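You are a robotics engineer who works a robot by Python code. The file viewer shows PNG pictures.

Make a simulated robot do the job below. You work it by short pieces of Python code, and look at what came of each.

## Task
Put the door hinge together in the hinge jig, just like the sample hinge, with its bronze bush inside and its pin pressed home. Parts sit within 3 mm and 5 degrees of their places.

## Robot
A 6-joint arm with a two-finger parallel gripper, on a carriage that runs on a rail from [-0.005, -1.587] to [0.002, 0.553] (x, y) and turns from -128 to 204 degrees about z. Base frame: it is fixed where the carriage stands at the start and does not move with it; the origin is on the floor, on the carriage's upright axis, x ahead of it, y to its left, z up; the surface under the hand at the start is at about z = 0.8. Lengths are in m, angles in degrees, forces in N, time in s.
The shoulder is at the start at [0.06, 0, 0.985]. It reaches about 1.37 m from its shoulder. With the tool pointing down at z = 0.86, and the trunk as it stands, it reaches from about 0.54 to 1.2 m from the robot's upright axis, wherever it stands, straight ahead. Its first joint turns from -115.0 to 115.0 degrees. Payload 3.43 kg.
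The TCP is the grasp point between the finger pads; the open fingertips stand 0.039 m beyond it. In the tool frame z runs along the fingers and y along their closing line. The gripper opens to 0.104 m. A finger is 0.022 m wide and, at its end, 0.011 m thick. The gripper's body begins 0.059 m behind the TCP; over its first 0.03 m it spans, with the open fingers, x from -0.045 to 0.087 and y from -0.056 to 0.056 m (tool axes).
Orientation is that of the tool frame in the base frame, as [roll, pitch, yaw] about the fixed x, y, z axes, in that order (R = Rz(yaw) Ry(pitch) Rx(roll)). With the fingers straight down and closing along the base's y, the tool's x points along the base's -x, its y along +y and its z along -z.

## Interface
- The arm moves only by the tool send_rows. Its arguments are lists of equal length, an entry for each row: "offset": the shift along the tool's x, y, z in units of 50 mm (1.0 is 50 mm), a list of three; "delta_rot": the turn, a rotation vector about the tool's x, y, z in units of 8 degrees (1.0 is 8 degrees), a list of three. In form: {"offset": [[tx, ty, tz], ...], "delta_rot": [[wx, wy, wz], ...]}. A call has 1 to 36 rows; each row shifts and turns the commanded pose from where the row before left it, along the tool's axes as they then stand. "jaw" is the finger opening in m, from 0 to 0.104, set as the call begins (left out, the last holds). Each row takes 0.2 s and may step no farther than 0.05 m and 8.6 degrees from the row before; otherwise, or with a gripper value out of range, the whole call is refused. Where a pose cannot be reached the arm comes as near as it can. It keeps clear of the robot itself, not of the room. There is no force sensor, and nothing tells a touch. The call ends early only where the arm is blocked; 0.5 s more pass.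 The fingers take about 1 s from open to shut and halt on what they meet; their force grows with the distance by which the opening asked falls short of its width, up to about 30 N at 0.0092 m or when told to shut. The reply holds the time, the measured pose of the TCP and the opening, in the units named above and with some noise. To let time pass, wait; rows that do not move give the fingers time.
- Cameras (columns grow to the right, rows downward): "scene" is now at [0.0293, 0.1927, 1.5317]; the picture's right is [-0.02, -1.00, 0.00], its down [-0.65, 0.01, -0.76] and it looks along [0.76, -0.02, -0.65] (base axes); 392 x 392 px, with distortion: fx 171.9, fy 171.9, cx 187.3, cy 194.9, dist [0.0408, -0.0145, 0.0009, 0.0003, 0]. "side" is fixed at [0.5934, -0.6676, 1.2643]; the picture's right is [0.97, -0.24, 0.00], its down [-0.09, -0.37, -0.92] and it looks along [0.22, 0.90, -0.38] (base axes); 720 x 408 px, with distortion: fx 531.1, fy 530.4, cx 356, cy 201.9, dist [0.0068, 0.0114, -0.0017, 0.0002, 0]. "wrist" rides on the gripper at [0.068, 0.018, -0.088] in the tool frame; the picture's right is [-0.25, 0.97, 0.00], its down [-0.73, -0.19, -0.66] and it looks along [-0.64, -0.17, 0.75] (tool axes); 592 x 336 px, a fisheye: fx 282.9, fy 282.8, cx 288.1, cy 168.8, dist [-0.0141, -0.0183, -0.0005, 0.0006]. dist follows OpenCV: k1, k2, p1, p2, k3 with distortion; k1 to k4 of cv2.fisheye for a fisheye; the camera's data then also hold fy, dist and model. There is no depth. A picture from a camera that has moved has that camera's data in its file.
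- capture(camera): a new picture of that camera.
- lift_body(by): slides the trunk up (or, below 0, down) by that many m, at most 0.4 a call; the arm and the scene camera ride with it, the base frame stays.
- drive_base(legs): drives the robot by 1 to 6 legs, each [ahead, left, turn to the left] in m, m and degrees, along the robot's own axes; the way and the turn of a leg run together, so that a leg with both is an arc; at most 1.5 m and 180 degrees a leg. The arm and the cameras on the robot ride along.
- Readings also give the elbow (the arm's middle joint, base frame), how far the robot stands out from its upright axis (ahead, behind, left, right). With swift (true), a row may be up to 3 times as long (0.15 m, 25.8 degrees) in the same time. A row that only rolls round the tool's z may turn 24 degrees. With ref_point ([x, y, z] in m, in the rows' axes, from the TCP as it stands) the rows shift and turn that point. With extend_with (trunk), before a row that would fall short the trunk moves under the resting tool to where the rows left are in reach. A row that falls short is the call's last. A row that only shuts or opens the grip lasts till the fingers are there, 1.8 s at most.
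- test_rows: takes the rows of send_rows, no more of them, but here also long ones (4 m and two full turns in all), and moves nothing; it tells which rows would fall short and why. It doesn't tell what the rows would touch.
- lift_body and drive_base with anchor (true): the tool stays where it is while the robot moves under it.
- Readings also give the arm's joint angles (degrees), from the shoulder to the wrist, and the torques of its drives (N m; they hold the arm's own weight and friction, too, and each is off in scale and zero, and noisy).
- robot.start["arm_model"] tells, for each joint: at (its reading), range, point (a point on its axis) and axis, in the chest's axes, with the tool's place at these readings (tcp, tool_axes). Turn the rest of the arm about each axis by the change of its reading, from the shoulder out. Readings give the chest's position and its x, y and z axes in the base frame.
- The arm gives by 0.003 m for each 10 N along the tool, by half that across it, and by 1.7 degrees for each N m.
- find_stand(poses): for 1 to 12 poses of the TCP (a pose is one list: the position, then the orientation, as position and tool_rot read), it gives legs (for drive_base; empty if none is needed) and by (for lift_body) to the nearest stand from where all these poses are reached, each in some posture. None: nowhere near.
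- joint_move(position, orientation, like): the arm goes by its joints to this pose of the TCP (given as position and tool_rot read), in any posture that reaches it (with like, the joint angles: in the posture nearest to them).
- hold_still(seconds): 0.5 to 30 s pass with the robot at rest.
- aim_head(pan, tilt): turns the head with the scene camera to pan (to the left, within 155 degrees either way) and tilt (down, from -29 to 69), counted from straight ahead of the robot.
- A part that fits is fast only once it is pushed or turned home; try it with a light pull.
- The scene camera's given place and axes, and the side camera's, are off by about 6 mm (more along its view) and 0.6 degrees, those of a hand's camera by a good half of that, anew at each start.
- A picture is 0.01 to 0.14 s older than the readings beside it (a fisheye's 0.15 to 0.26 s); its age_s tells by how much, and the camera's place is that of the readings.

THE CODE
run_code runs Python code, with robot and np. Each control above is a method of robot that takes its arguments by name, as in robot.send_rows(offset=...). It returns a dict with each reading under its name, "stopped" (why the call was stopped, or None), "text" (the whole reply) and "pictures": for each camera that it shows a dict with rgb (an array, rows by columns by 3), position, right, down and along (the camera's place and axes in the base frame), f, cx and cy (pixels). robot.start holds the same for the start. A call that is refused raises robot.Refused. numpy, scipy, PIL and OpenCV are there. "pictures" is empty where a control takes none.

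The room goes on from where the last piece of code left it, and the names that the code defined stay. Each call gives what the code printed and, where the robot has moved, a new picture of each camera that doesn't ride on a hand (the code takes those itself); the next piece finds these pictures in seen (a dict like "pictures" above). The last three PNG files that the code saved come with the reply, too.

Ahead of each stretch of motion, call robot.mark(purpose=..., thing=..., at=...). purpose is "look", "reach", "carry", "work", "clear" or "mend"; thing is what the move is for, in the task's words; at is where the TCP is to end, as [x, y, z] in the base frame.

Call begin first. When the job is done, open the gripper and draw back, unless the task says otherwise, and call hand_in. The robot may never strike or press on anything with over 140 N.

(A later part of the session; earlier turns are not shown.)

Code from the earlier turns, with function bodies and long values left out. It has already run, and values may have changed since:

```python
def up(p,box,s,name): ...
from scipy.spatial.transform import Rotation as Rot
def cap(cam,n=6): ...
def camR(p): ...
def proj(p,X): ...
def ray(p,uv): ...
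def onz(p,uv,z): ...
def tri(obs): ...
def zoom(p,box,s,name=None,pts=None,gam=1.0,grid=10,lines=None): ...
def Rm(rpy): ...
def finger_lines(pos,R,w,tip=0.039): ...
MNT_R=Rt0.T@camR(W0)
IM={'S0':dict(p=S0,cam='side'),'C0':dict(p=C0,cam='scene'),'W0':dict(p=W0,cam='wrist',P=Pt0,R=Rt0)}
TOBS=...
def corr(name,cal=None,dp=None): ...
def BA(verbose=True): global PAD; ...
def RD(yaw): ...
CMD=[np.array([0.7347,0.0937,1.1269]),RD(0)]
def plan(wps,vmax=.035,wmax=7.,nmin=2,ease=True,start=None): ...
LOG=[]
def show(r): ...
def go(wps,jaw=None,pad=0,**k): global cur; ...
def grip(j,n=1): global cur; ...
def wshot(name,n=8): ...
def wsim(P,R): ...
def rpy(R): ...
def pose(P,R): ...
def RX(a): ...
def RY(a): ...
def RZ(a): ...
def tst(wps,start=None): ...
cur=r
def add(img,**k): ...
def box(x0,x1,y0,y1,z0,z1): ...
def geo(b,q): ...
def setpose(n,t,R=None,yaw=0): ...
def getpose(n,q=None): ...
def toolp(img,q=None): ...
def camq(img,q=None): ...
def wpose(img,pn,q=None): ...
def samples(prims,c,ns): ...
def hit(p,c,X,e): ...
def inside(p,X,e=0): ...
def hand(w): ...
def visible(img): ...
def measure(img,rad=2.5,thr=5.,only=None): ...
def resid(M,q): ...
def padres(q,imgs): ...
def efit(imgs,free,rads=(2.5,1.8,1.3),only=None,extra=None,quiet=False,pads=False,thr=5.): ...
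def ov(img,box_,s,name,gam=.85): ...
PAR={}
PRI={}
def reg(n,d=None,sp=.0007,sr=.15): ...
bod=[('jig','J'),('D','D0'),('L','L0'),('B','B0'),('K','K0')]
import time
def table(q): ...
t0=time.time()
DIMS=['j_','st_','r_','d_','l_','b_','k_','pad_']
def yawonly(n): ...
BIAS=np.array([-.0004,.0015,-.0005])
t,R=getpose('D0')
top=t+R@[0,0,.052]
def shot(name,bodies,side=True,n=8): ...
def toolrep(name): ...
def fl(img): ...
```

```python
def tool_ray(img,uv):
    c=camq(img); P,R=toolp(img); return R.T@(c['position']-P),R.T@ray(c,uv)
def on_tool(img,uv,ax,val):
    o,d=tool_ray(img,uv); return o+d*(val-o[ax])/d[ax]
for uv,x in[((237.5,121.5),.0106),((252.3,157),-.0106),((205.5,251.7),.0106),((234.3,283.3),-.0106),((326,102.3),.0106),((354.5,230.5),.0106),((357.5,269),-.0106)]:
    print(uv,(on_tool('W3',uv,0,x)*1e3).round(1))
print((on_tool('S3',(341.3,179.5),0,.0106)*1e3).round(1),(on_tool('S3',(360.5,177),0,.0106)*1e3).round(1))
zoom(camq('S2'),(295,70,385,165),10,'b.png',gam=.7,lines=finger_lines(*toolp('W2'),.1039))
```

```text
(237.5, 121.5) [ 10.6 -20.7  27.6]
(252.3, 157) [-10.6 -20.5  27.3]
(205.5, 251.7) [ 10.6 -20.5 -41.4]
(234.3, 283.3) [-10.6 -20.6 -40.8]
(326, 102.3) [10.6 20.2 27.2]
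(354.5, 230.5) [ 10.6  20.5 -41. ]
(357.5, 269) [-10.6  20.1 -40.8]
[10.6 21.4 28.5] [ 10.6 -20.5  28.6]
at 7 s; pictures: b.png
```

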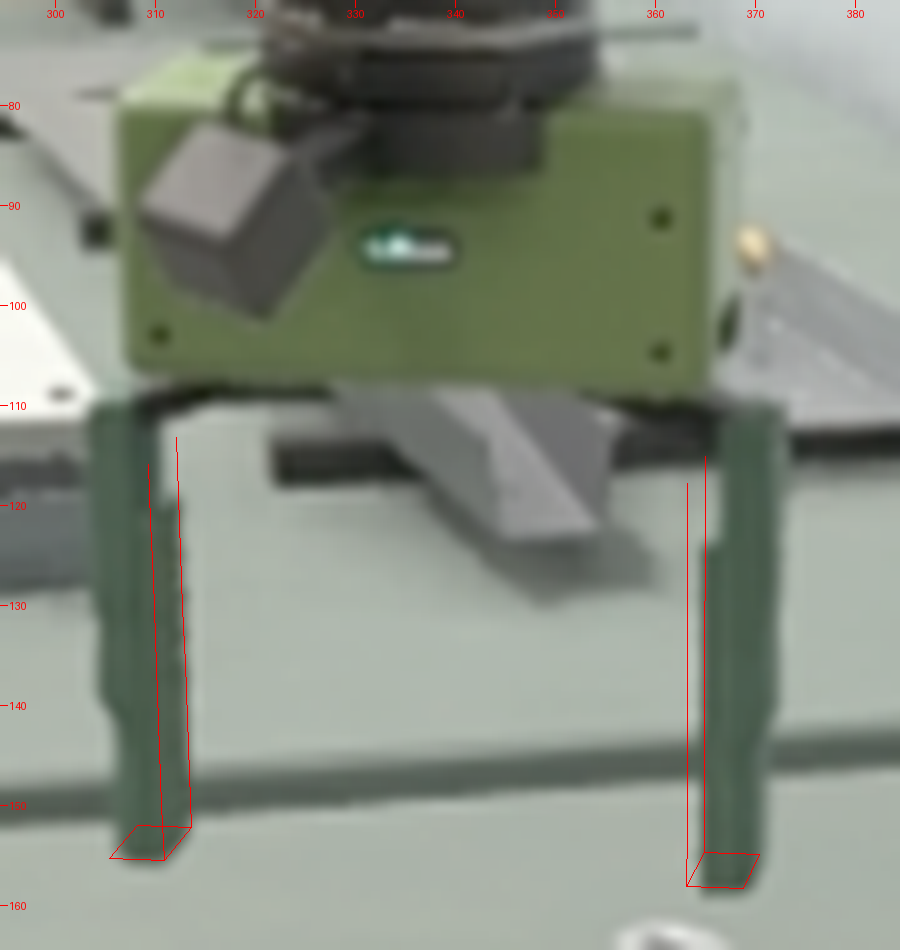

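```python
PAR['pad_s']=.18; PRI['pad_s']=(.18,.01)
def tipz(w): return PAR['pad_z1']-PAR['pad_s']*(.104-w)
def hand(w):
    d=PAR['pad_s']*(.104-w)
    return [box(-.0115,.0115,w/2,w/2+.012,-.07,.0395-d),box(-.0115,.0115,-w/2-.012,-w/2,-.07,.0395-d),box(-.0125,.0125,w/2+.003,w/2+.02,-.07,.014-d),box(-.0125,.0125,-w/2-.02,-w/2-.003,-.07,.014-d),box(-.045,.027,-.058,.058,-.2,-.056)]
def padres(q,imgs):
    r=[]
    for (i,sx,sy,en,uv,w) in TOBS:
        P,R=toolp(i,q); r+=list((proj(camq(i,q),P+R@[sx*q['pad_x'],sy*(w/2+q['pad_y']),(q['pad_z1'] if en else q['pad_z0'])-q['pad_s']*(.104-w)])[0]-uv)/.6)
    return r
TOBS+=[('W3',1,-1,1,(237.5,121.5),.0398),('W3',-1,-1,1,(252.3,157),.0398),('W3',1,-1,0,(205.5,251.7),.0398),('W3',-1,-1,0,(234.3,283.3),.0398),('W3',1,1,1,(326,102.3),.0398),('W3',1,1,0,(354.5,230.5),.0398),('W3',-1,1,0,(357.5,269),.0398),
 ('S3',1,1,1,(341.3,179.5),.0398),('S3',1,-1,1,(360.5,177),.0398),('S2',1,1,1,(311.2,156),.1039),('S2',1,-1,1,(364.5,159),.1039),('S0',1,1,1,(306.2,105.7),.1039),('S0',1,-1,1,(319.4,121.9),.1039)]
IM['S2']['tn']='W2'; IM['S0']['tn']='W0'
MNOM=np.array([.068,.018,-.088])
def rebase(n,r):
    P0,R0=toolp(n); I=IM[n]; p=I['p']; Rc=camR(p)@MNT_R.T; Pc=p['position']-Rc@MNOM
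    I['P']=(Pc+np.array(r['position']))/2; I['R']=Rot.from_matrix([Rc,Rm(r['tool_rot'])]).mean().as_matrix()
    reg(n,np.r_[P0-I['P'],Rot.from_matrix(R0@I['R'].T).as_rotvec()],sp=.0007,sr=.12)
rebase('W1',dict(position=[0.736,0.2849,1.1264],tool_rot=[-180,.1,-179.7])); rebase('W2',LOG[0]); rebase('W3',LOG[1])
ALLF=DIMS+['side.','wrist.','W0.','W1.','W2.','W3.']+yawonly('J')+['D0.']+yawonly('L0')+yawonly('K0')+['B0.x','B0.y','B0.z']
efit(['S0','W0','W1','W2','W3'],ALLF,extra=table,pads=True,rads=(1.8,1.3))
toolrep('W3'); print(np.round(np.array(padres(PAR,0))*.6,1))
```

```text
S0/J n358 0.10 | S0/D0 n53 0.19 | S0/L0 n43 0.32 | S0/B0 n50 0.18 | S0/K0 n21 0.19 | W0/J n361 0.19 | W0/D0 n141 0.16 | W0/L0 n103 0.14 | W0/B0 n85 0.17 | W0/K0 n31 0.19 | W1/J n518 0.22 | W1/D0 n156 0.20 | W1/L0 n11 0.06 | W1/B0 n59 0.14 | W1/K0 n72 0.18 | W2/J n628 0.13 | W2/D0 n264 0.19 | W2/L0 n198 0.15 | W2/K0 n113 0.09 | W3/J n177 0.11 | W3/D0 n387 0.23 | W3/L0 n41 0.21 | W3/K0 n66 0.10
j_w 74.93(0.19), j_y0 -192.28(0.46), j_y1 57.97(0.16), j_th 26.54(0.20), j_a 39.54(0.23), j_b 5.39(0.08), j_t 8.47(0.10), j_te 8.23(0.24), j_h 27.76(0.22), j_s 8.60(0.34), st_w 11.68(0.21), st_y0 -38.58(0.20), st_y1 -28.10(0.22), st_h 15.05(0.32), r_i 14.77(0.10), r_o 23.95(0.14), r_y0 -82.46(0.33), r_y1 -46.10(0.39), r_h 9.18(0.17), d_w 38.17(0.15), d_t 3.83(0.04), d_h 58.04(0.38), d_wt 5.95(0.06), d_L 51.88(0.18), d_R 12.96(0.07), d_r 7.24(0.07), d_z0 13.65(0.49), d_z1 45.34(0.35), l_w 40.02(0.23), l_t 4.14(0.15), l_L 49.87(0.53), l_h 57.84(0.44), l_R 13.35(0.14), l_r 4.55(0.39), l_z0 -2.74(1.74), l_z1 9.82(0.76), l_z2 47.61(0.84), l_z3 57.38(0.54), b_R 11.21(0.11), b_f 0.56(0.53), b_o 6.42(0.18), b_h 29.94(0.45), b_r 4.55(0.27), k_w 39.83(0.15), k_l 29.78(0.14), k_h 10.91(0.39), pad_x 10.63(0.09), pad_y 0.76(0.12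), pad_z0 -29.90(0.70), pad_z1 38.96(0.65), pad_s 184.19(2.32), side.x 1.77(1.86), side.y -3.03(1.39), side.z -4.10(2.57), side.rx -0.19(0.07), side.ry 0.39(0.10), side.rz 0.16(0.09), wrist.x 0.51(0.18), wrist.y -3.55(0.48), wrist.z 0.66(0.64), wrist.rx 0.42(0.08), wrist.ry 0.05(0.09), wrist.rz -0.39(0.07), W0.x 0.35(0.51), W0.y 0.27(0.55), W0.z -0.43(0.49), W0.rx -0.08(0.08), W0.ry 0.09(0.09), W0.rz -0.08(0.07), W1.x 0.05(0.48), W1.y 0.22(0.51), W1.z -0.07(0.48), W1.rx -0.01(0.08), W1.ry 0.05(0.09), W1.rz -0.10(0.07), W2.x -0.42(0.40), W2.y 0.02(0.41), W2.z 0.48(0.41), W2.rx 0.11(0.07), W2.ry 0.04(0.08), W2.rz 0.08(0.07), W3.x -0.04(0.45), W3.y -0.48(0.43), W3.z -0.06(0.46), W3.rx -0.04(0.09), W3.ry 0.00(0.09), W3.rz 0.07(0.07), J.x 901.22(0.57), J.y 231.42(0.47), J.z 826.98(0.94), J.rz -0.19(0.10), D0.x 835.59(0.49), D0.y 327.09(0.51), D0.z 800.17(0.99), D0.rx -0.87(0.24), D0.ry 0.28(0.13), D0.rz 97.37(0.13), L0.x 911.20(0.79), L0.y 509.19(1.10), L0.z 800.47(1.00), L0.rz 2.21(0.29), K0.x 901.90(0.62), K0.y 375.20(0.62), K0.z 800.37(1.00), K0.rz -0.17(0.24), B0.x 769.82(0.63), B0.y 8.19(0.69), B0.z 830.27(0.96)
W3 tool fit [0.8368 0.3275 0.9236] minus cmd [ 0.6  0.8 -1.9] [-0.28  0.14 -0.11]
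[-0.2  0.1  0.4 -0.2  0.1  0.5 -0.2  0.2 -0.2 -0.1 -0.3 -0.2 -0.1  0.
 -0.3 -0.1  0.2  0.5 -0.1 -0.  -0.  -1.   0.   0.4  0.3 -0.1 -0.6  0.2
  0.8  0.2  0.3 -0.1  0.1 -0.1 -0.4  0.1 -0.7 -0.3  0.1  0.1 -0.6 -0.1]
at 7 s; pictures: none, as the robot has not moved
```

```python
BIAS=np.array([.0006,.0008,-.0018])
t,R=getpose('D0'); g=t+R@[.0215,0,.046]; g[2]=.855; print(g)
robot.mark(purpose='reach',thing='dark hinge leaf',at=g.round(4).tolist())
go([(np.r_[g[:2]-[0,.004],.893]-BIAS,RD(97.45)),(g-BIAS,RD(97.45))],jaw=.026,vmax=.02)
grip(0.0)
shot('W4',bod)
ov('W4',(0,0,592,336),2,'a.png')
```

```text
[0.83305489 0.34910625 0.855     ]
t 8.8 pos [0.8323, 0.3506, 0.8534] rot [179.8, -0.2, -82.9] w 0.0257 stopped None
  joints [-11.6, 44.7, 0.0, 105.3, -0.4, 30.2, -85.1] torq [-5.37, -59.11, 0.13, -7.45, 0.47, -0.23, 0.42]
  rows 6 err mm [-0.2  2.3 -3.4] deg [-0.22  0.17 -0.35]
t 9.6 pos [0.8323, 0.3508, 0.8533] rot [179.8, -0.2, -82.8] w 0.0082 stopped None
  joints [-11.6, 44.7, 0.0, 105.3, -0.4, 30.2, -85.1] torq [-4.58, -57.89, 0.73, -7.36, 0.43, -0.1, 0.34]
W4 tool from cam [0.8324 0.3489 0.8554] vs cmd mm [-0.1  0.6 -1.4] [-0.19  0.   -0.24]
at 10 s; pictures: scene, side, a.png
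```

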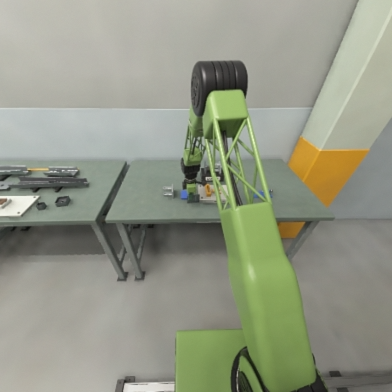

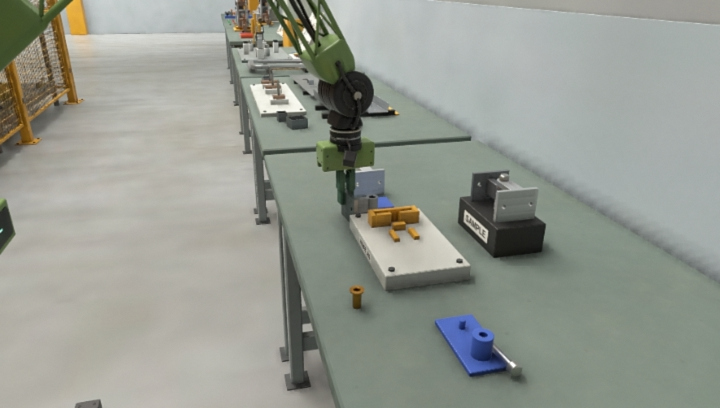

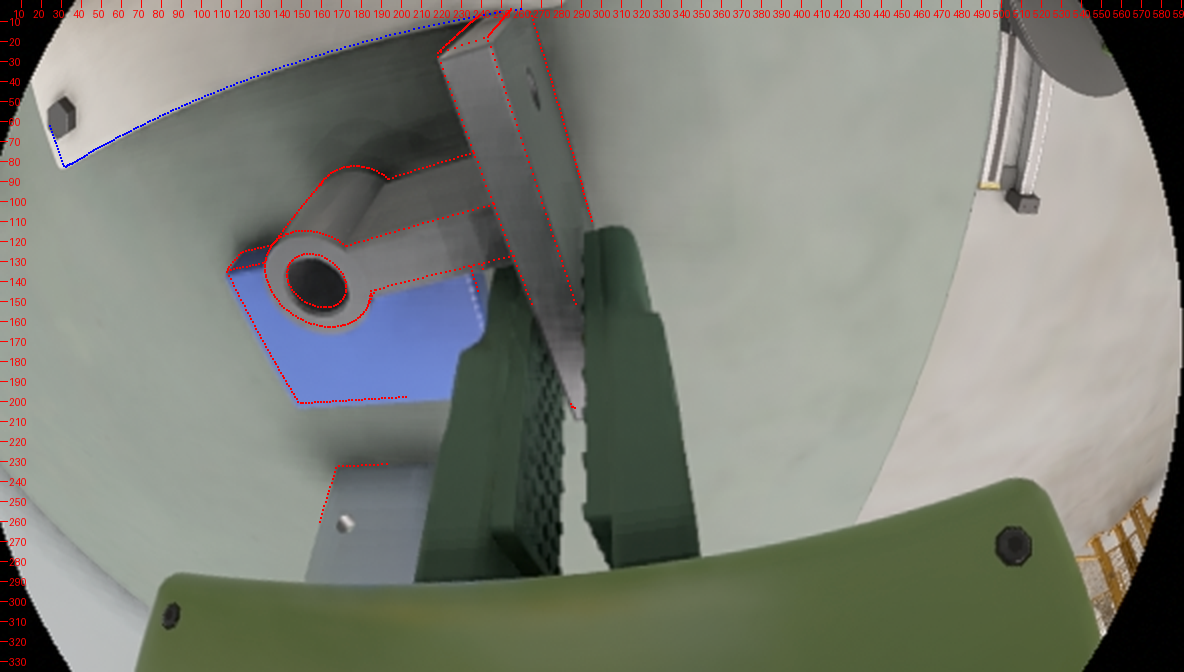

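```python
def shot(name,bodies,side=True,n=8):
    wshot(name,n); reg(name); IM[name]['bodies']=bodies; IM[name]['cmd']=(CMD[0].copy(),CMD[1].copy()); IM[name]['read']=cur; rebase(name,cur); reg(name,sp=.0008,sr=.12)
    if side: IM['S'+name[1:]]=dict(p=cap('side',n),cam='side',tn=name,bodies=bodies)
def attach(tn,pn,img):
    t,R=wpose(img,pn); P,Rt=toolp(img); setpose(tn,Rt.T@(t-P),Rt.T@R)
def rep(img,pn,ref='J'):
    t,R=wpose(img,pn); tj,Rj=wpose(img,ref)
    print(pn,'in',ref,(Rj.T@(t-tj)*1e3).round(2),'rot',np.degrees(Rot.from_matrix(Rj.T@R).as_rotvec()).round(2))
    return Rj.T@(t-tj),Rj.T@R
rebase('W4',cur)
efit(['W4'],['W4.'],only=['J','K0','L0'],rads=(3,1.5)); toolrep('W4')
attach('TD4','D0','W4'); IM['W4']['bodies']=[('jig','J'),('D','TD4'),('L','L0'),('K','K0')]
efit(['W4'],['TD4.'],only=['TD4'],rads=(4,2.5,1.5)); 
def tool_for(tn,t,R):
    a,B=getpose(tn); Rt=R@B.T; return t-Rt@a,Rt
tj,Rj=getpose('J')
P,Rt=tool_for('TD4',tj+[0,0,.040],Rj); print(P,rpy(Rt))
robot.mark(purpose='carry',thing='dark hinge leaf',at=(P-[0,0,.04]).round(4).tolist())
c=CMD[0].copy()
go([(c+[0,.002,.035],RD(97.45)),(c+[.012,-.012,.078],RD(84)),(np.r_[P[:2]-[.008,-.018],.936],RD(14)),(P-BIAS,RD(-.2))],vmax=.03)
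setpose('TD5',*getpose('TD4'))
shot('W5',[('jig','J'),('D','TD5'),('K','K0'),('L','L0')])
ov('W5',(0,0,592,336),2,'a.png'); ov('S5',(350,150,450,250),9,'b.png')
```

```text
W4/J n147 0.08 | W4/L0 n25 0.19 | W4/K0 n102 0.16
W4.x 0.19(0.18), W4.y -1.62(0.06), W4.z -0.52(0.23), W4.rx 0.06(0.07), W4.ry 0.00(0.11), W4.rz 0.05(0.04)
W4 tool fit [0.8327 0.3485 0.8531] minus cmd [ 0.2  0.2 -3.7] [-0.14  0.09 -0.2 ]
W4/TD4 n446 0.39
TD4.x 20.86(0.10), TD4.y 0.19(0.08), TD4.z 53.23(0.13), TD4.rx -0.53(0.07), TD4.ry -0.37(0.12), TD4.rz 0.24(0.05)
[0.92178443 0.23196334 0.92032883] [-179.19363672259104, 0.32724017019348595, 179.93172606574998]
t 13.6 pos [0.9226, 0.2323, 0.9192] rot [179.9, 0.2, -180.0] w 0.0082 stopped None
  joints [-2.6, 44.6, 0.0, 93.1, 0.2, 42.1, 2.7] torq [-5.09, -64.26, -0.49, -11.98, 0.37, -0.11, 0.34]
  rows 18 err mm [ 1.4  1.1 -2.9] deg [ 0.1 -0.2  0.2]
W5 tool from cam [0.9222 0.2323 0.9216] vs cmd mm [ 1.1  1.2 -0.5] [ 0.07 -0.26  0.07]
at 14 s; pictures: scene, side, a.png, b.png
```

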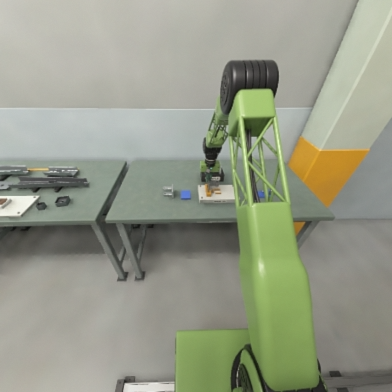

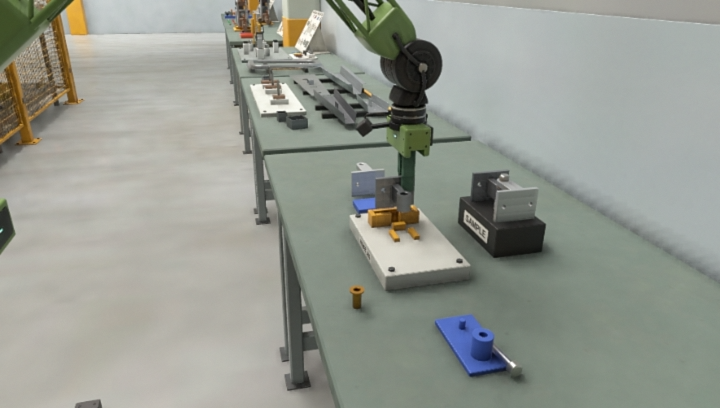

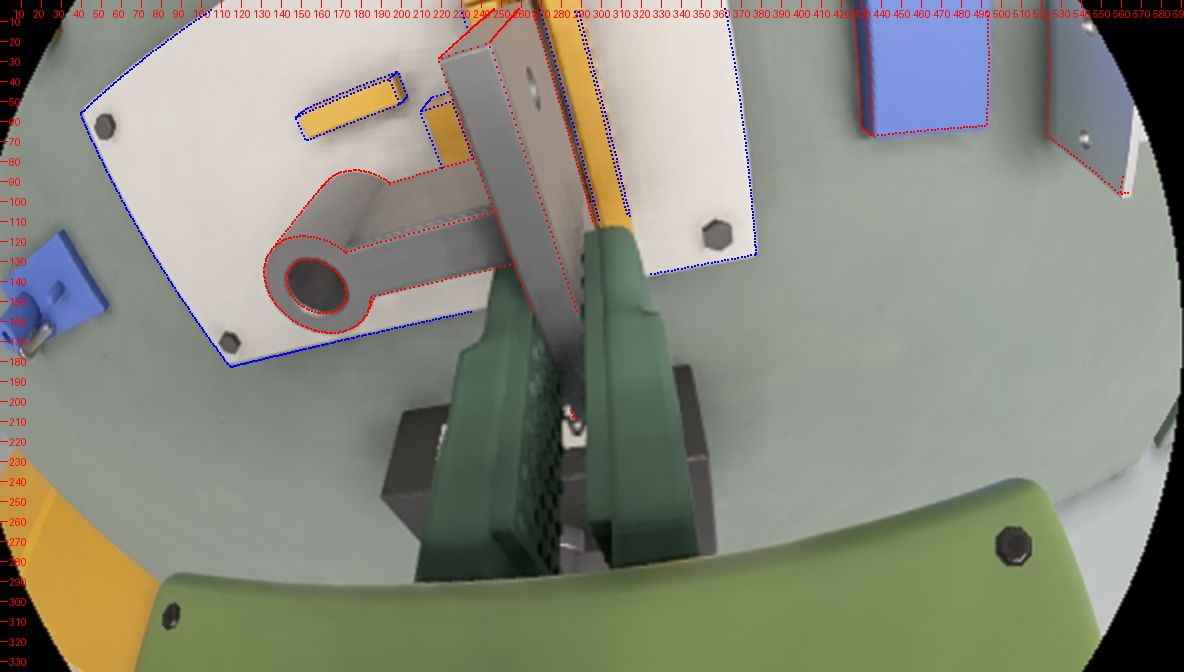

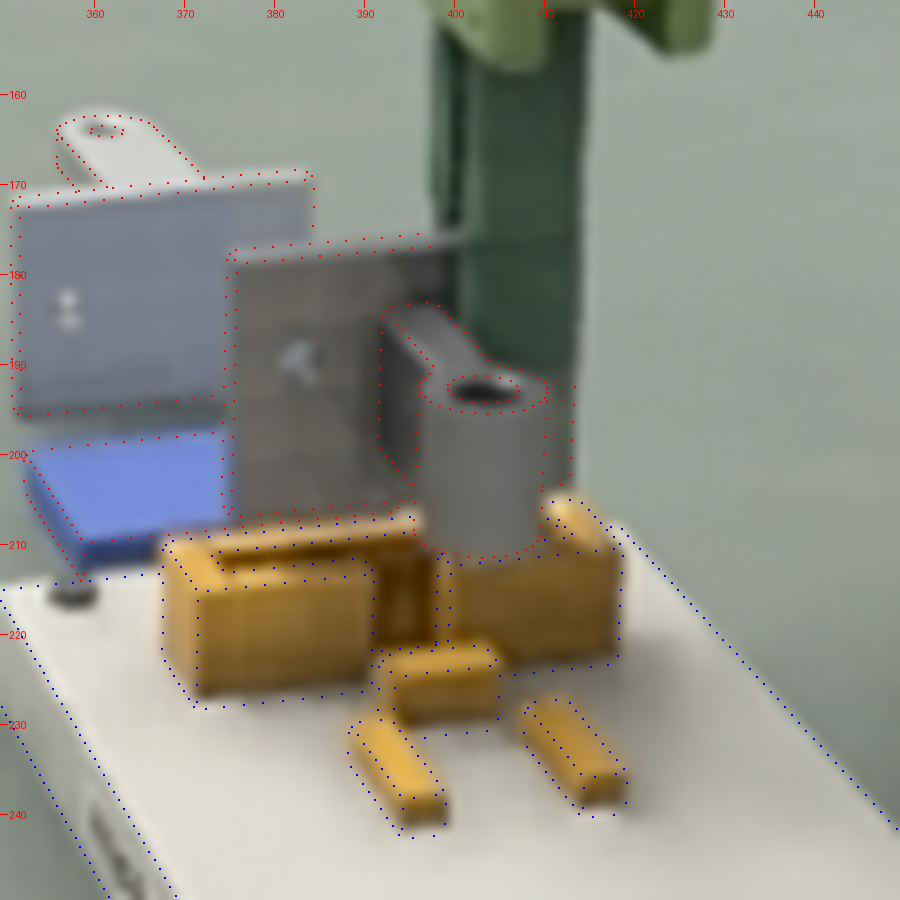

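```python
src=open('fit.py').read()
src=src.replace("q['j_y1'],-q['j_th'],0),","q['j_y1'],-q['j_th'],q['j_dz']),").replace("def hand(w):","def hand_old(w):").replace("def padres(q,imgs):","def padres_old(q,imgs):")
src=src.replace("for p,tt,RR,e in occ: ok&=~hit(p,RR.T@(cam['position']-tt),(Xw-tt)@RR,e)","for p,tt,RR,e in occ: ok&=~hit(p,RR.T@(cam['position']-tt),(Xw-tt)@RR,e)")
src=src.replace("ok&=(cnt==1)|(cnt==3)|","ok&=(cnt==1)|(cnt==3)|((b=='jig')&(own>0)&(abs(X[:,2])<1e-6)&(cnt<=1))|")
open('fit.py','w').write(src); exec(src)
PAR['j_dz']=-.0015; PAR['J.z']+=.0015; PAR['j_th']+=.0015
for k in('j_h','st_h','r_h'): PAR[k]-=.0015
efit(['W5','S5'],['W5.','TD5.'],rads=(3,2,1.4),quiet=True); toolrep('W5'); rep('W5','TD5')
ALLF=ALLF+['W4.','TD4.','W5.','TD5.']
efit(['S0','W0','W1','W2','W3','W4','W5','S5'],ALLF,extra=table,pads=True,rads=(1.8,1.3))
toolrep('W5'); rep('W5','TD5')
ov('W5',(120,0,380,180),4,'a.png'); ov('S5',(350,150,450,250),9,'b.png')
```

```text
W5/J n538 0.14 | W5/TD5 n478 0.32 | W5/K0 n126 0.33 | W5/L0 n52 0.10 | S5/J n343 0.09 | S5/TD5 n42 0.35 | S5/K0 n39 0.29 | S5/L0 n46 0.40
W5 tool fit [0.9228 0.2319 0.9194] minus cmd [ 1.6  0.7 -2.7] [-0.08 -0.15  0.52]
TD5 in J [ 0.99  0.54 37.45] rot [0.77 0.09 0.46]
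S0/J n341 0.10 | S0/D0 n53 0.22 | S0/L0 n43 0.32 | S0/B0 n51 0.18 | S0/K0 n21 0.22 | W0/J n356 0.19 | W0/D0 n141 0.14 | W0/L0 n103 0.14 | W0/B0 n74 0.18 | W0/K0 n31 0.19 | W1/J n507 0.20 | W1/D0 n156 0.19 | W1/L0 n11 0.06 | W1/B0 n57 0.13 | W1/K0 n74 0.20 | W2/J n616 0.14 | W2/D0 n265 0.17 | W2/L0 n200 0.15 | W2/K0 n115 0.16 | W3/J n183 0.11 | W3/D0 n390 0.30 | W3/L0 n41 0.23 | W3/K0 n84 0.20 | W4/J n150 0.09 | W4/TD4 n456 0.30 | W4/L0 n26 0.22 | W4/K0 n107 0.17 | W5/J n540 0.11 | W5/TD5 n486 0.23 | W5/K0 n127 0.24 | W5/L0 n52 0.09 | S5/J n341 0.10 | S5/TD5 n41 0.29 | S5/K0 n41 0.29 | S5/L0 n46 0.36
j_w 74.89(0.15), j_y0 -192.25(0.38), j_y1 58.11(0.13), j_th 27.98(0.22), j_a 39.29(0.23), j_b 4.86(0.07), j_t 9.01(0.09), j_te 8.62(0.25), j_h 26.31(0.26), j_s 8.84(0.30), j_dz -1.47(0.17), st_w 11.66(0.13), st_y0 -38.37(0.15), st_y1 -28.09(0.14), st_h 13.61(0.31), r_i 14.52(0.09), r_o 23.98(0.12), r_y0 -82.12(0.24), r_y1 -45.88(0.17), r_h 7.81(0.22), d_w 37.98(0.11), d_t 3.98(0.03), d_h 58.54(0.34), d_wt 6.16(0.04), d_L 52.00(0.14), d_R 13.01(0.04), d_r 7.25(0.04), d_z0 13.59(0.33), d_z1 44.96(0.30), l_w 40.01(0.18), l_t 4.10(0.15), l_L 49.89(0.49), l_h 58.10(0.30), l_R 13.36(0.13), l_r 4.55(0.38), l_z0 -2.49(1.70), l_z1 10.19(0.64), l_z2 47.87(0.74), l_z3 57.72(0.40), b_R 11.11(0.12), b_f 1.28(0.62), b_o 6.41(0.18), b_h 30.05(0.43), b_r 4.54(0.27), k_w 39.52(0.11), k_l 29.73(0.09), k_h 11.77(0.21), pad_x 10.64(0.09), pad_y 0.77(0.11), pad_z0 -29.91(0.68), pad_z1 38.93(0.64), pad_s 184.24(2.31), side.x 1.08(1.69), side.y -2.89(1.18), side.z -3.92(2.13), side.rx -0.16(0.06), side.ry 0.42(0.09), side.rz 0.22(0.08), wrist.x 0.45(0.17), wrist.y -3.57(0.46), wrist.z 0.60(0.60), wrist.rx 0.40(0.06), wrist.ry 0.08(0.08), wrist.rz -0.41(0.07), W0.x 0.29(0.49), W0.y 0.45(0.52), W0.z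 -0.35(0.47), W0.rx -0.04(0.07), W0.ry 0.14(0.08), W0.rz -0.15(0.06), W1.x 0.07(0.45), W1.y 0.43(0.48), W1.z 0.07(0.47), W1.rx 0.03(0.07), W1.ry 0.09(0.08), W1.rz -0.18(0.06), W2.x -0.27(0.33), W2.y 0.24(0.34), W2.z 0.71(0.34), W2.rx 0.16(0.07), W2.ry 0.11(0.07), W2.rz 0.02(0.06), W3.x -0.05(0.36), W3.y -0.17(0.35), W3.z 0.03(0.35), W3.rx 0.02(0.08), W3.ry 0.03(0.08), W3.rz 0.03(0.06), J.x 901.05(0.42), J.y 231.73(0.37), J.z 828.48(0.83), J.rz -0.27(0.09), D0.x 835.67(0.37), D0.y 327.64(0.40), D0.z 800.20(0.87), D0.rx -0.85(0.18), D0.ry 0.10(0.12), D0.rz 97.35(0.12), L0.x 911.21(0.62), L0.y 509.52(0.88), L0.z 800.52(0.87), L0.rz 2.18(0.26), K0.x 901.61(0.45), K0.y 375.32(0.48), K0.z 800.18(0.87), K0.rz -0.22(0.17), B0.x 769.42(0.56), B0.y 8.71(0.59), B0.z 830.43(0.87), W4.x 0.02(0.38), W4.y -1.09(0.36), W4.z -0.33(0.43), W4.rx 0.10(0.09), W4.ry 0.01(0.11), W4.rz -0.05(0.06), TD4.x 20.87(0.24), TD4.y 0.03(0.13), TD4.z 53.30(0.77), TD4.rx -0.12(0.10), TD4.ry -0.60(0.14), TD4.rz 0.01(0.11), W5.x -0.09(0.39), W5.y 0.16(0.40), W5.z -0.25(0.35), W5.rx -0.17(0.06), W5.ry 0.11(0.08), W5.rz 0.30(0.05), TD5.x 20.72(0.23), TD5.y 0.14(0.12), TD5.z 53.41(0.77), TD5.rx 0.37(0.09), TD5.ry -0.29(0.11), TD5.rz -0.25(0.11)
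W5 tool fit [0.9226 0.2323 0.9194] minus cmd [ 1.4  1.1 -2.7] [-0.09 -0.12  0.44]
TD5 in J [ 0.93  0.53 37.51] rot [ 0.35 -0.08  0.63]
at 14 s; pictures: a.png, b.png
```

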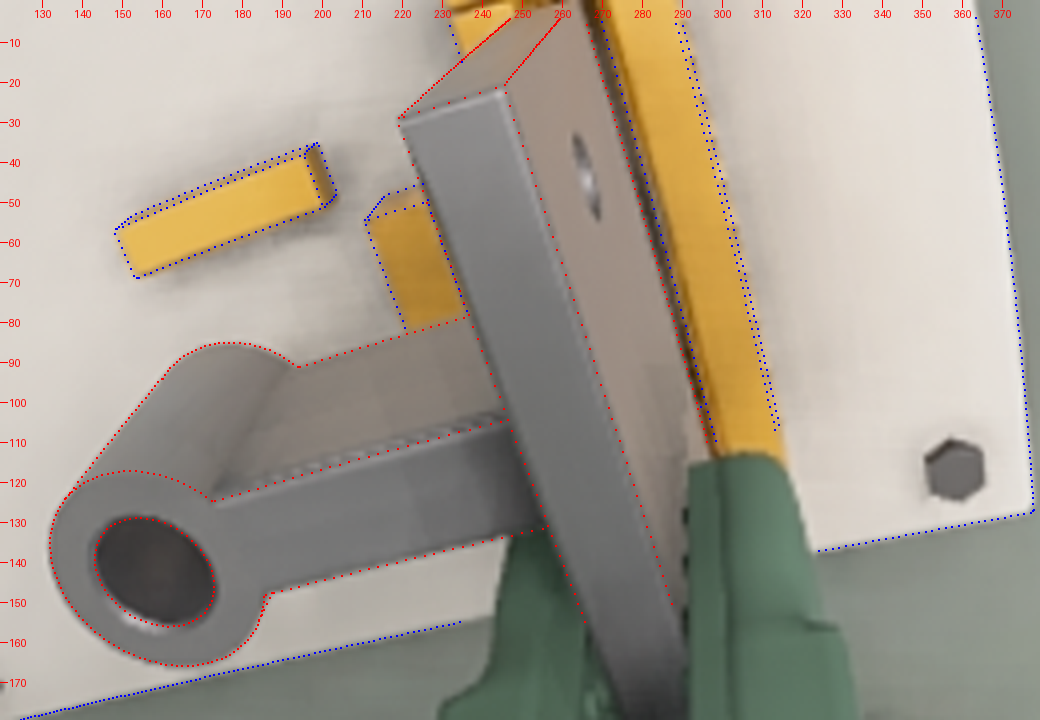

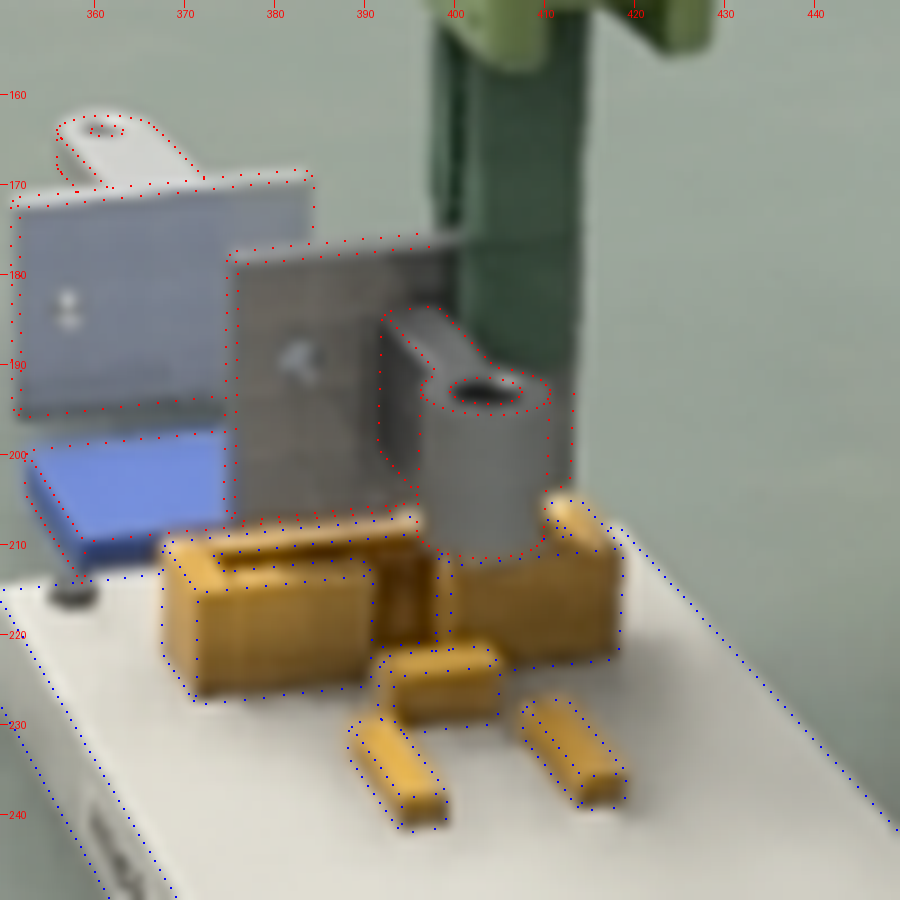

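```python
def target(img,pn,t_des,R_des=np.eye(3),ref='J',rot=1.):
    """command that takes the held part to the pose t_des,R_des in the frame ref"""
    t,R=wpose(img,pn); tj,Rj=wpose(img,ref); P,Rt=toolp(img); c=IM[img]['cmd']
    dR=Rot.from_rotvec(rot*Rot.from_matrix(Rj@R_des@R.T).as_rotvec()).as_matrix()
    Pn=tj+Rj@np.array(t_des)+dR@(P-t)
    return c[0]+Pn-P,dR@c[1]
go([target('W5','TD5',[0,0,.029])],nmin=2)
setpose('TD6',*getpose('TD5'))
shot('W6',[('jig','J'),('D','TD6'),('K','K0'),('L','L0')])
efit(['W6','S6'],['W6.','TD6.'],rads=(3,2,1.4),quiet=True); toolrep('W6'); rep('W6','TD6')
ov('W6',(120,0,380,180),4,'a.png')
```

```text
t 14.4 pos [0.9217, 0.2314, 0.9114] rot [-179.7, -0.2, 179.5] w 0.0082 stopped None
  joints [-2.6, 45.1, 0.0, 93.3, -0.4, 41.8, 3.7] torq [-5.34, -64.43, 0.05, -11.19, 0.47, -0.09, 0.33]
  rows 3 err mm [ 1.4  0.7 -2.2] deg [0.05 0.13 0.33]
W6 tool from cam [0.9211 0.2307 0.9141] vs cmd mm [ 0.8 -0.   0.5] [-0.03  0.13  0.31]
W6/J n512 0.12 | W6/TD6 n487 0.24 | W6/K0 n127 0.16 | W6/L0 n46 0.14 | S6/J n338 0.10 | S6/TD6 n35 0.66 | S6/K0 n32 0.24 | S6/L0 n47 0.40
W6 tool fit [0.9221 0.2319 0.9144] minus cmd [1.7 1.2 0.8] [-0.02  0.07  0.07]
TD6 in J [ 0.12  0.26 32.57] rot [ 0.03  0.2  -0.36]
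at 14 s; pictures: scene, side, a.png
```

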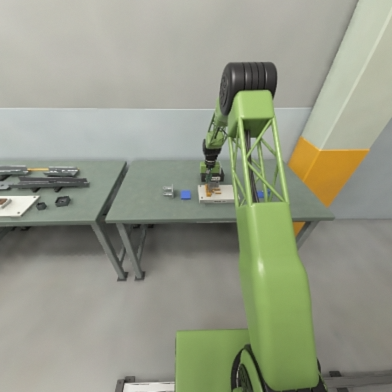

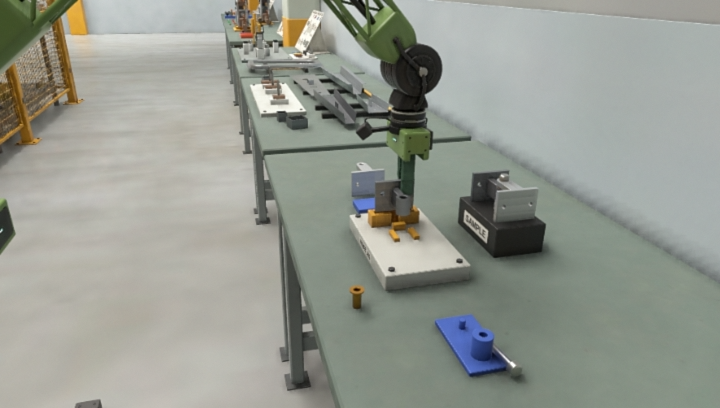

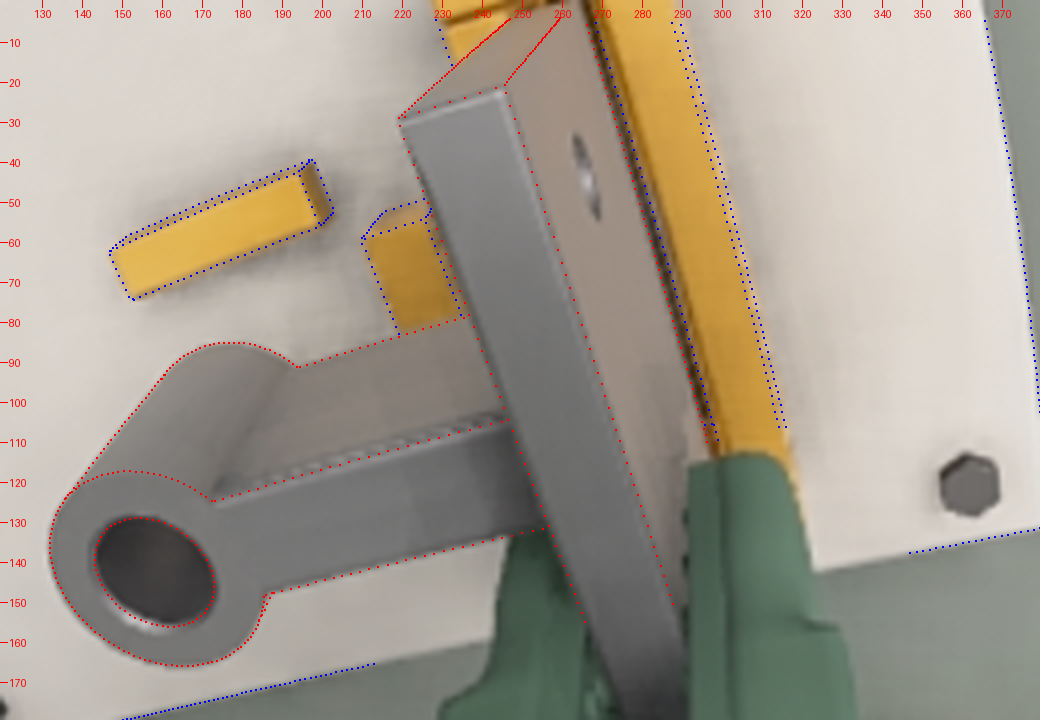

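```python
print(IM['W6']['p']['age_s'])
q=robot.capture(camera='wrist'); print(q['text'],q['pictures']['wrist']['age_s'],q['pictures']['wrist']['position'],IM['W6']['p']['position'])
print(np.abs(q['pictures']['wrist']['rgb'].astype(int)-IM['W6']['p']['rgb']).mean())
time.sleep(.5)
setpose('TD7',*getpose('TD5'))
shot('W7',[('jig','J'),('D','TD7'),('K','K0'),('L','L0')])
efit(['W7'],['W7.'],only=['J','K0','L0'],rads=(3,2,1.4),quiet=True); toolrep('W7'); rep('W7','TD7')
ov('S7',(350,150,450,250),9,'b.png')
```

```text
0.229
taken 0.229 [0.8541 0.2495 1.0008] [0.8541 0.2495 1.0008]
6.1325142106392105
W7 tool from cam [0.9211 0.2307 0.9141] vs cmd mm [ 0.8 -0.   0.5] [-0.03  0.13  0.31]
W7/J n511 0.11 | W7/K0 n127 0.16 | W7/L0 n46 0.13
W7 tool fit [0.9221 0.2319 0.9144] minus cmd [1.8 1.2 0.8] [-0.02  0.08  0.07]
TD7 in J [ 0.17  0.26 32.57] rot [ 0.07  0.2  -0.36]
at 14 s; pictures: b.png
```

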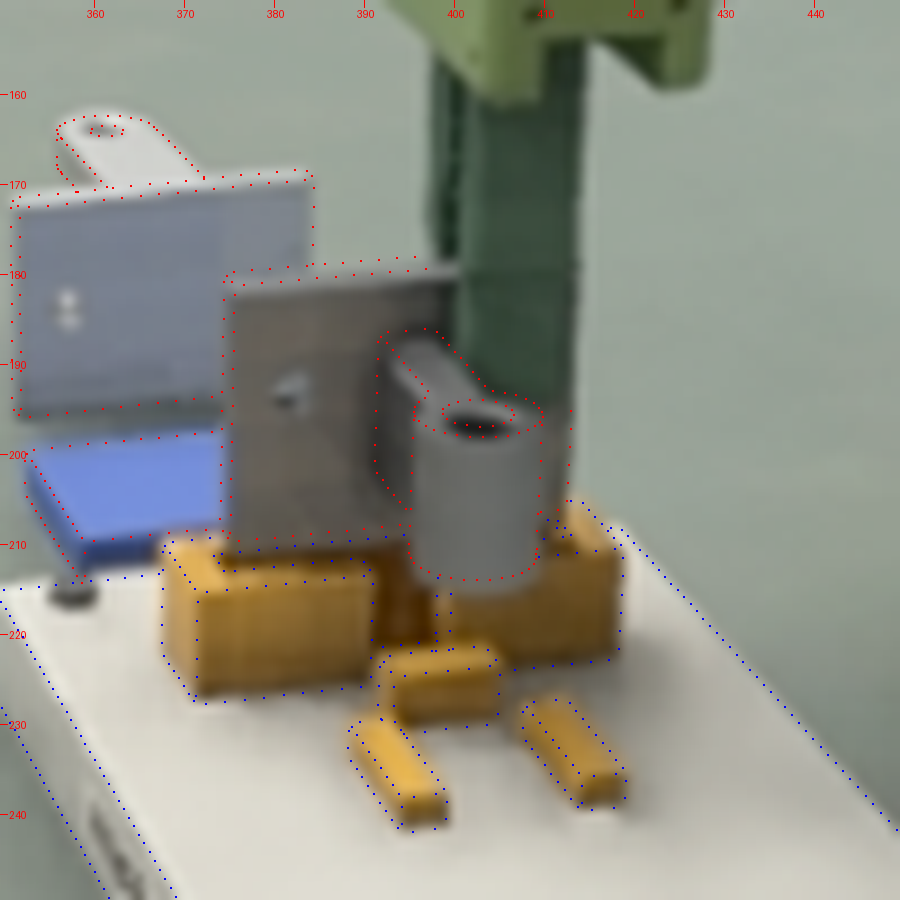

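```python
go([(CMD[0]+[0.0001,0,-.010],RZ(.25)@CMD[1])],nmin=3,pad=2)
setpose('TD8',*getpose('TD5'))
shot('W8',[('jig','J'),('D','TD8'),('K','K0'),('L','L0')])
efit(['W8','S8'],['W8.','TD8.'],rads=(3,2,1.4),quiet=True); toolrep('W8'); rep('W8','TD8'); print(getpose('TD8')[0],getpose('TD5')[0])
ov('W8',(120,0,380,180),4,'a.png')
```

```text
t 15.5 pos [0.9209, 0.2316, 0.9012] rot [180.0, -0.1, 179.6] w 0.0082 stopped None
  joints [-2.6, 45.7, 0.0, 93.4, 0.0, 41.0, 3.1] torq [-1.13, -64.87, 0.63, -10.97, -0.14, -0.19, 0.47]
  rows 5 err mm [ 0.5  0.9 -2.4] deg [0.35 0.02 0.18]
W8 tool from cam [0.9219 0.2321 0.903 ] vs cmd mm [ 1.5  1.3 -0.6] [0.33 0.15 0.24]
W8/J n561 0.10 | W8/TD8 n494 0.27 | W8/K0 n138 0.20 | W8/L0 n39 0.15 | S8/J n338 0.10 | S8/TD8 n37 0.45 | S8/K0 n32 0.23 | S8/L0 n49 0.38
W8 tool fit [0.9215 0.2315 0.902 ] minus cmd [ 1.1  0.8 -1.6] [0.33 0.01 0.04]
TD8 in J [-0.42  0.24 20.28] rot [ 0.54  0.14 -0.13]
[0.02080557 0.00030455 0.05324105] [0.0207197  0.00014054 0.05340584]
at 16 s; pictures: scene, side, a.png
```

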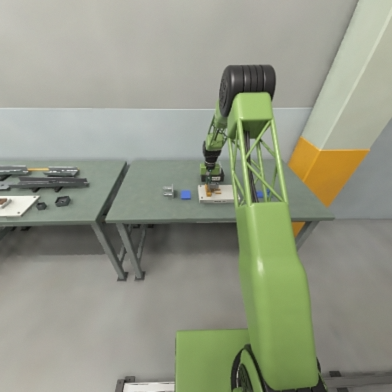

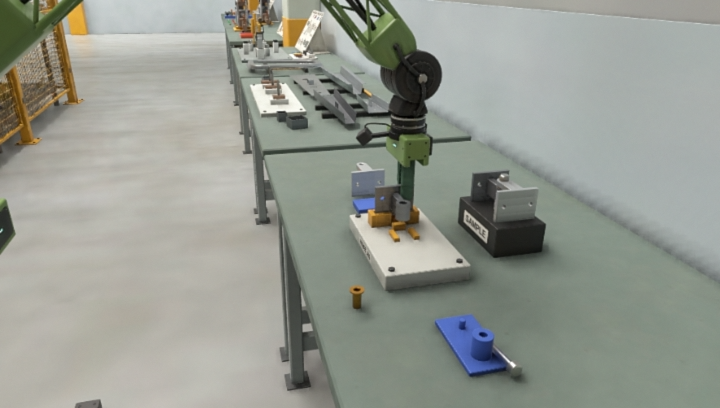

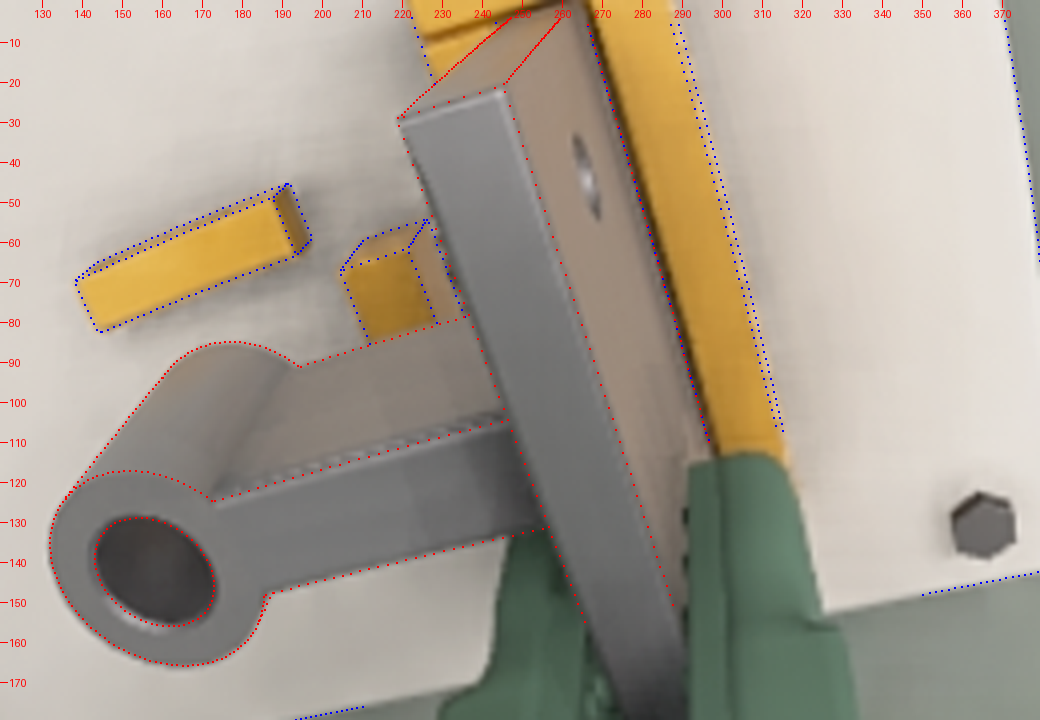

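```python
go([(CMD[0]+[0.0003,-.0002,-.0213],CMD[1])],vmax=.008,pad=1)
setpose('TD9',*getpose('TD5'))
shot('W9',[('jig','J'),('D','TD9'),('K','K0')])
efit(['W9','S9'],['W9.','TD9.'],rads=(3,2,1.4),quiet=True); toolrep('W9'); rep('W9','TD9'); print(getpose('TD9')[0])
ov('S9',(350,150,450,250),9,'b.png')
```

```text
t 16.8 pos [0.9216, 0.2308, 0.8844] rot [-179.9, -0.2, 179.6] w 0.0082 stopped None
  joints [-2.6, 46.8, 0.0, 93.8, -0.1, 39.6, 3.2] torq [-2.05, -60.08, 0.08, -9.79, -0.22, -0.33, 0.55]
  rows 6 err mm [0.9 0.3 2.1] deg [0.25 0.12 0.18]
W9 tool from cam [0.9215 0.2329 0.8861] vs cmd mm [0.8 2.4 3.8] [0.25 0.04 0.21]
W9/J n688 0.20 | W9/TD9 n435 0.28 | W9/K0 n157 0.31 | S9/J n330 0.09 | S9/TD9 n26 0.26 | S9/K0 n33 0.24
W9 tool fit [0.9216 0.2314 0.8832] minus cmd [0.9 0.9 0.9] [0.35 0.13 0.1 ]
TD9 in J [-0.48 -0.36  1.05] rot [ 0.18  0.53 -0.06]
[ 0.02084301 -0.00021141  0.05370847]
at 17 s; pictures: scene, side, b.png
```

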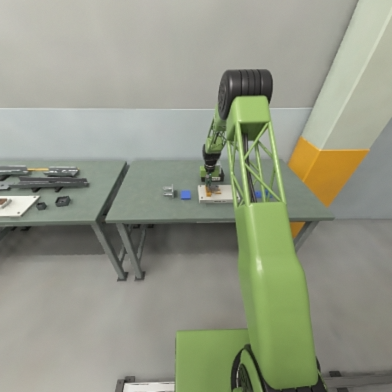

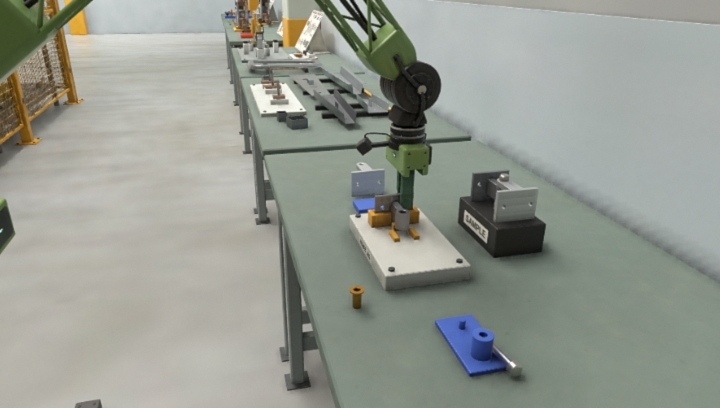

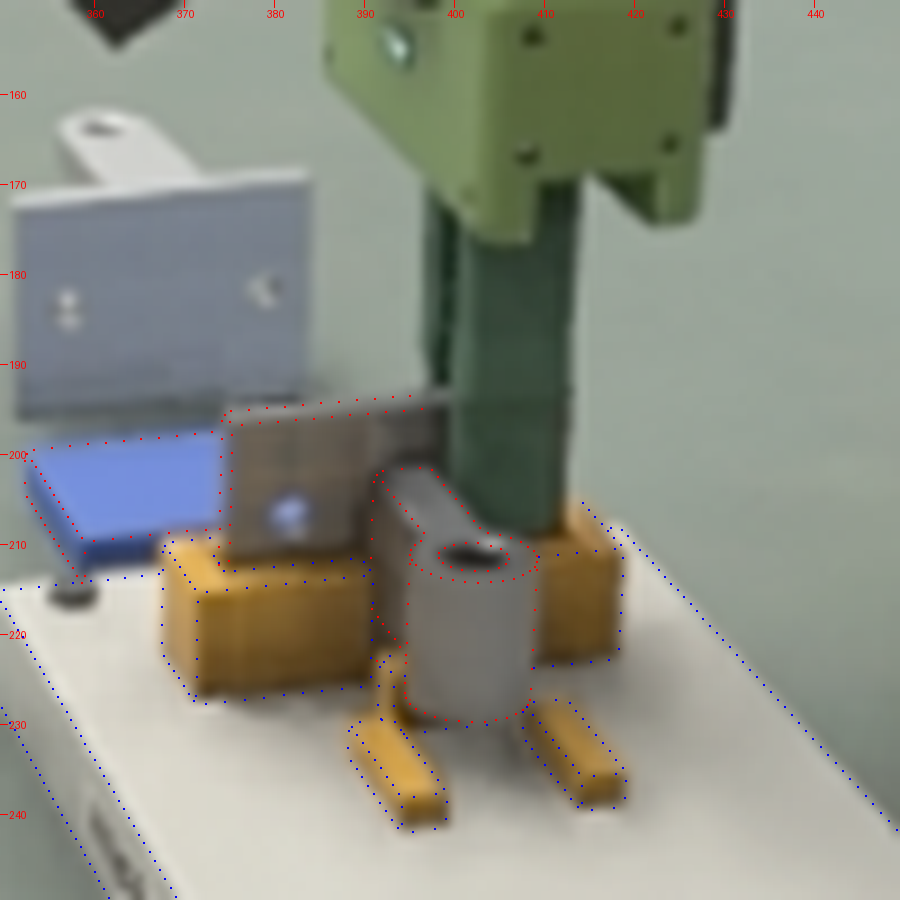

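```python
robot.mark(purpose='clear',thing='dark hinge leaf',at=[.9215,.2315,.93])
grip(.02)
BIAS=np.array([.0008,.0008,-.0018])
tb=getpose('B0')[0]
robot.mark(purpose='reach',thing='bronze bush',at=[round(tb[0],4),round(tb[1],4),.85])
c=CMD[0].copy()
go([(c+[0,0,.036],RD(-.3)),(c+[-.02,-.035,.062],RD(-.3)),(np.r_[tb[:2]+[.012,.02],.905],RD(-.3)),(np.r_[tb[:2],.878]-BIAS,RD(-.3))],jaw=.04,pad=2)
setpose('D1',*wpose('W9','TD9'))
shot('W10',[('jig','J'),('D','D1'),('B','B0')])
efit(['W10'],['W10.'],only=['J','B0'],rads=(4,2,1.4),quiet=True); toolrep('W10')
ov('W10',(0,0,592,336),2,'a.png'); ov('W10',(225,40,345,140),8,'b.png'); ov('S10',(330,180,430,315),7,'c.png')
```

```text
t 17.5 pos [0.9215, 0.2304, 0.8802] rot [-179.5, -0.2, 179.6] w 0.0201 stopped None
  joints [-2.7, 46.9, 0.0, 93.8, -0.8, 39.4, 3.9] torq [-5.49, -61.96, 0.12, -9.75, 0.28, -0.21, 0.45]
t 20.4 pos [0.7676, 0.0069, 0.8789] rot [-180.0, -0.2, 179.6] w 0.0398 stopped None
  joints [14.6, 40.3, 0.0, 112.7, -0.1, 27.2, -13.9] torq [-4.67, -54.52, -0.42, -7.56, 0.33, -0.2, 0.26]
  rows 14 err mm [-1.  -1.  -0.9] deg [ 0.   0.2 -0.1]
W10 tool from cam [0.7683 0.0075 0.8791] vs cmd mm [-0.3 -0.4 -0.7] [ 0.01  0.1  -0.14]
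W10/J n304 0.43 | W10/B0 n195 0.49
W10 tool fit [0.7684 0.0061 0.8764] minus cmd [-0.2 -1.8 -3.4] [ 0.22  0.29 -0.16]
at 20 s; pictures: scene, side, a.png, b.png, c.png
```

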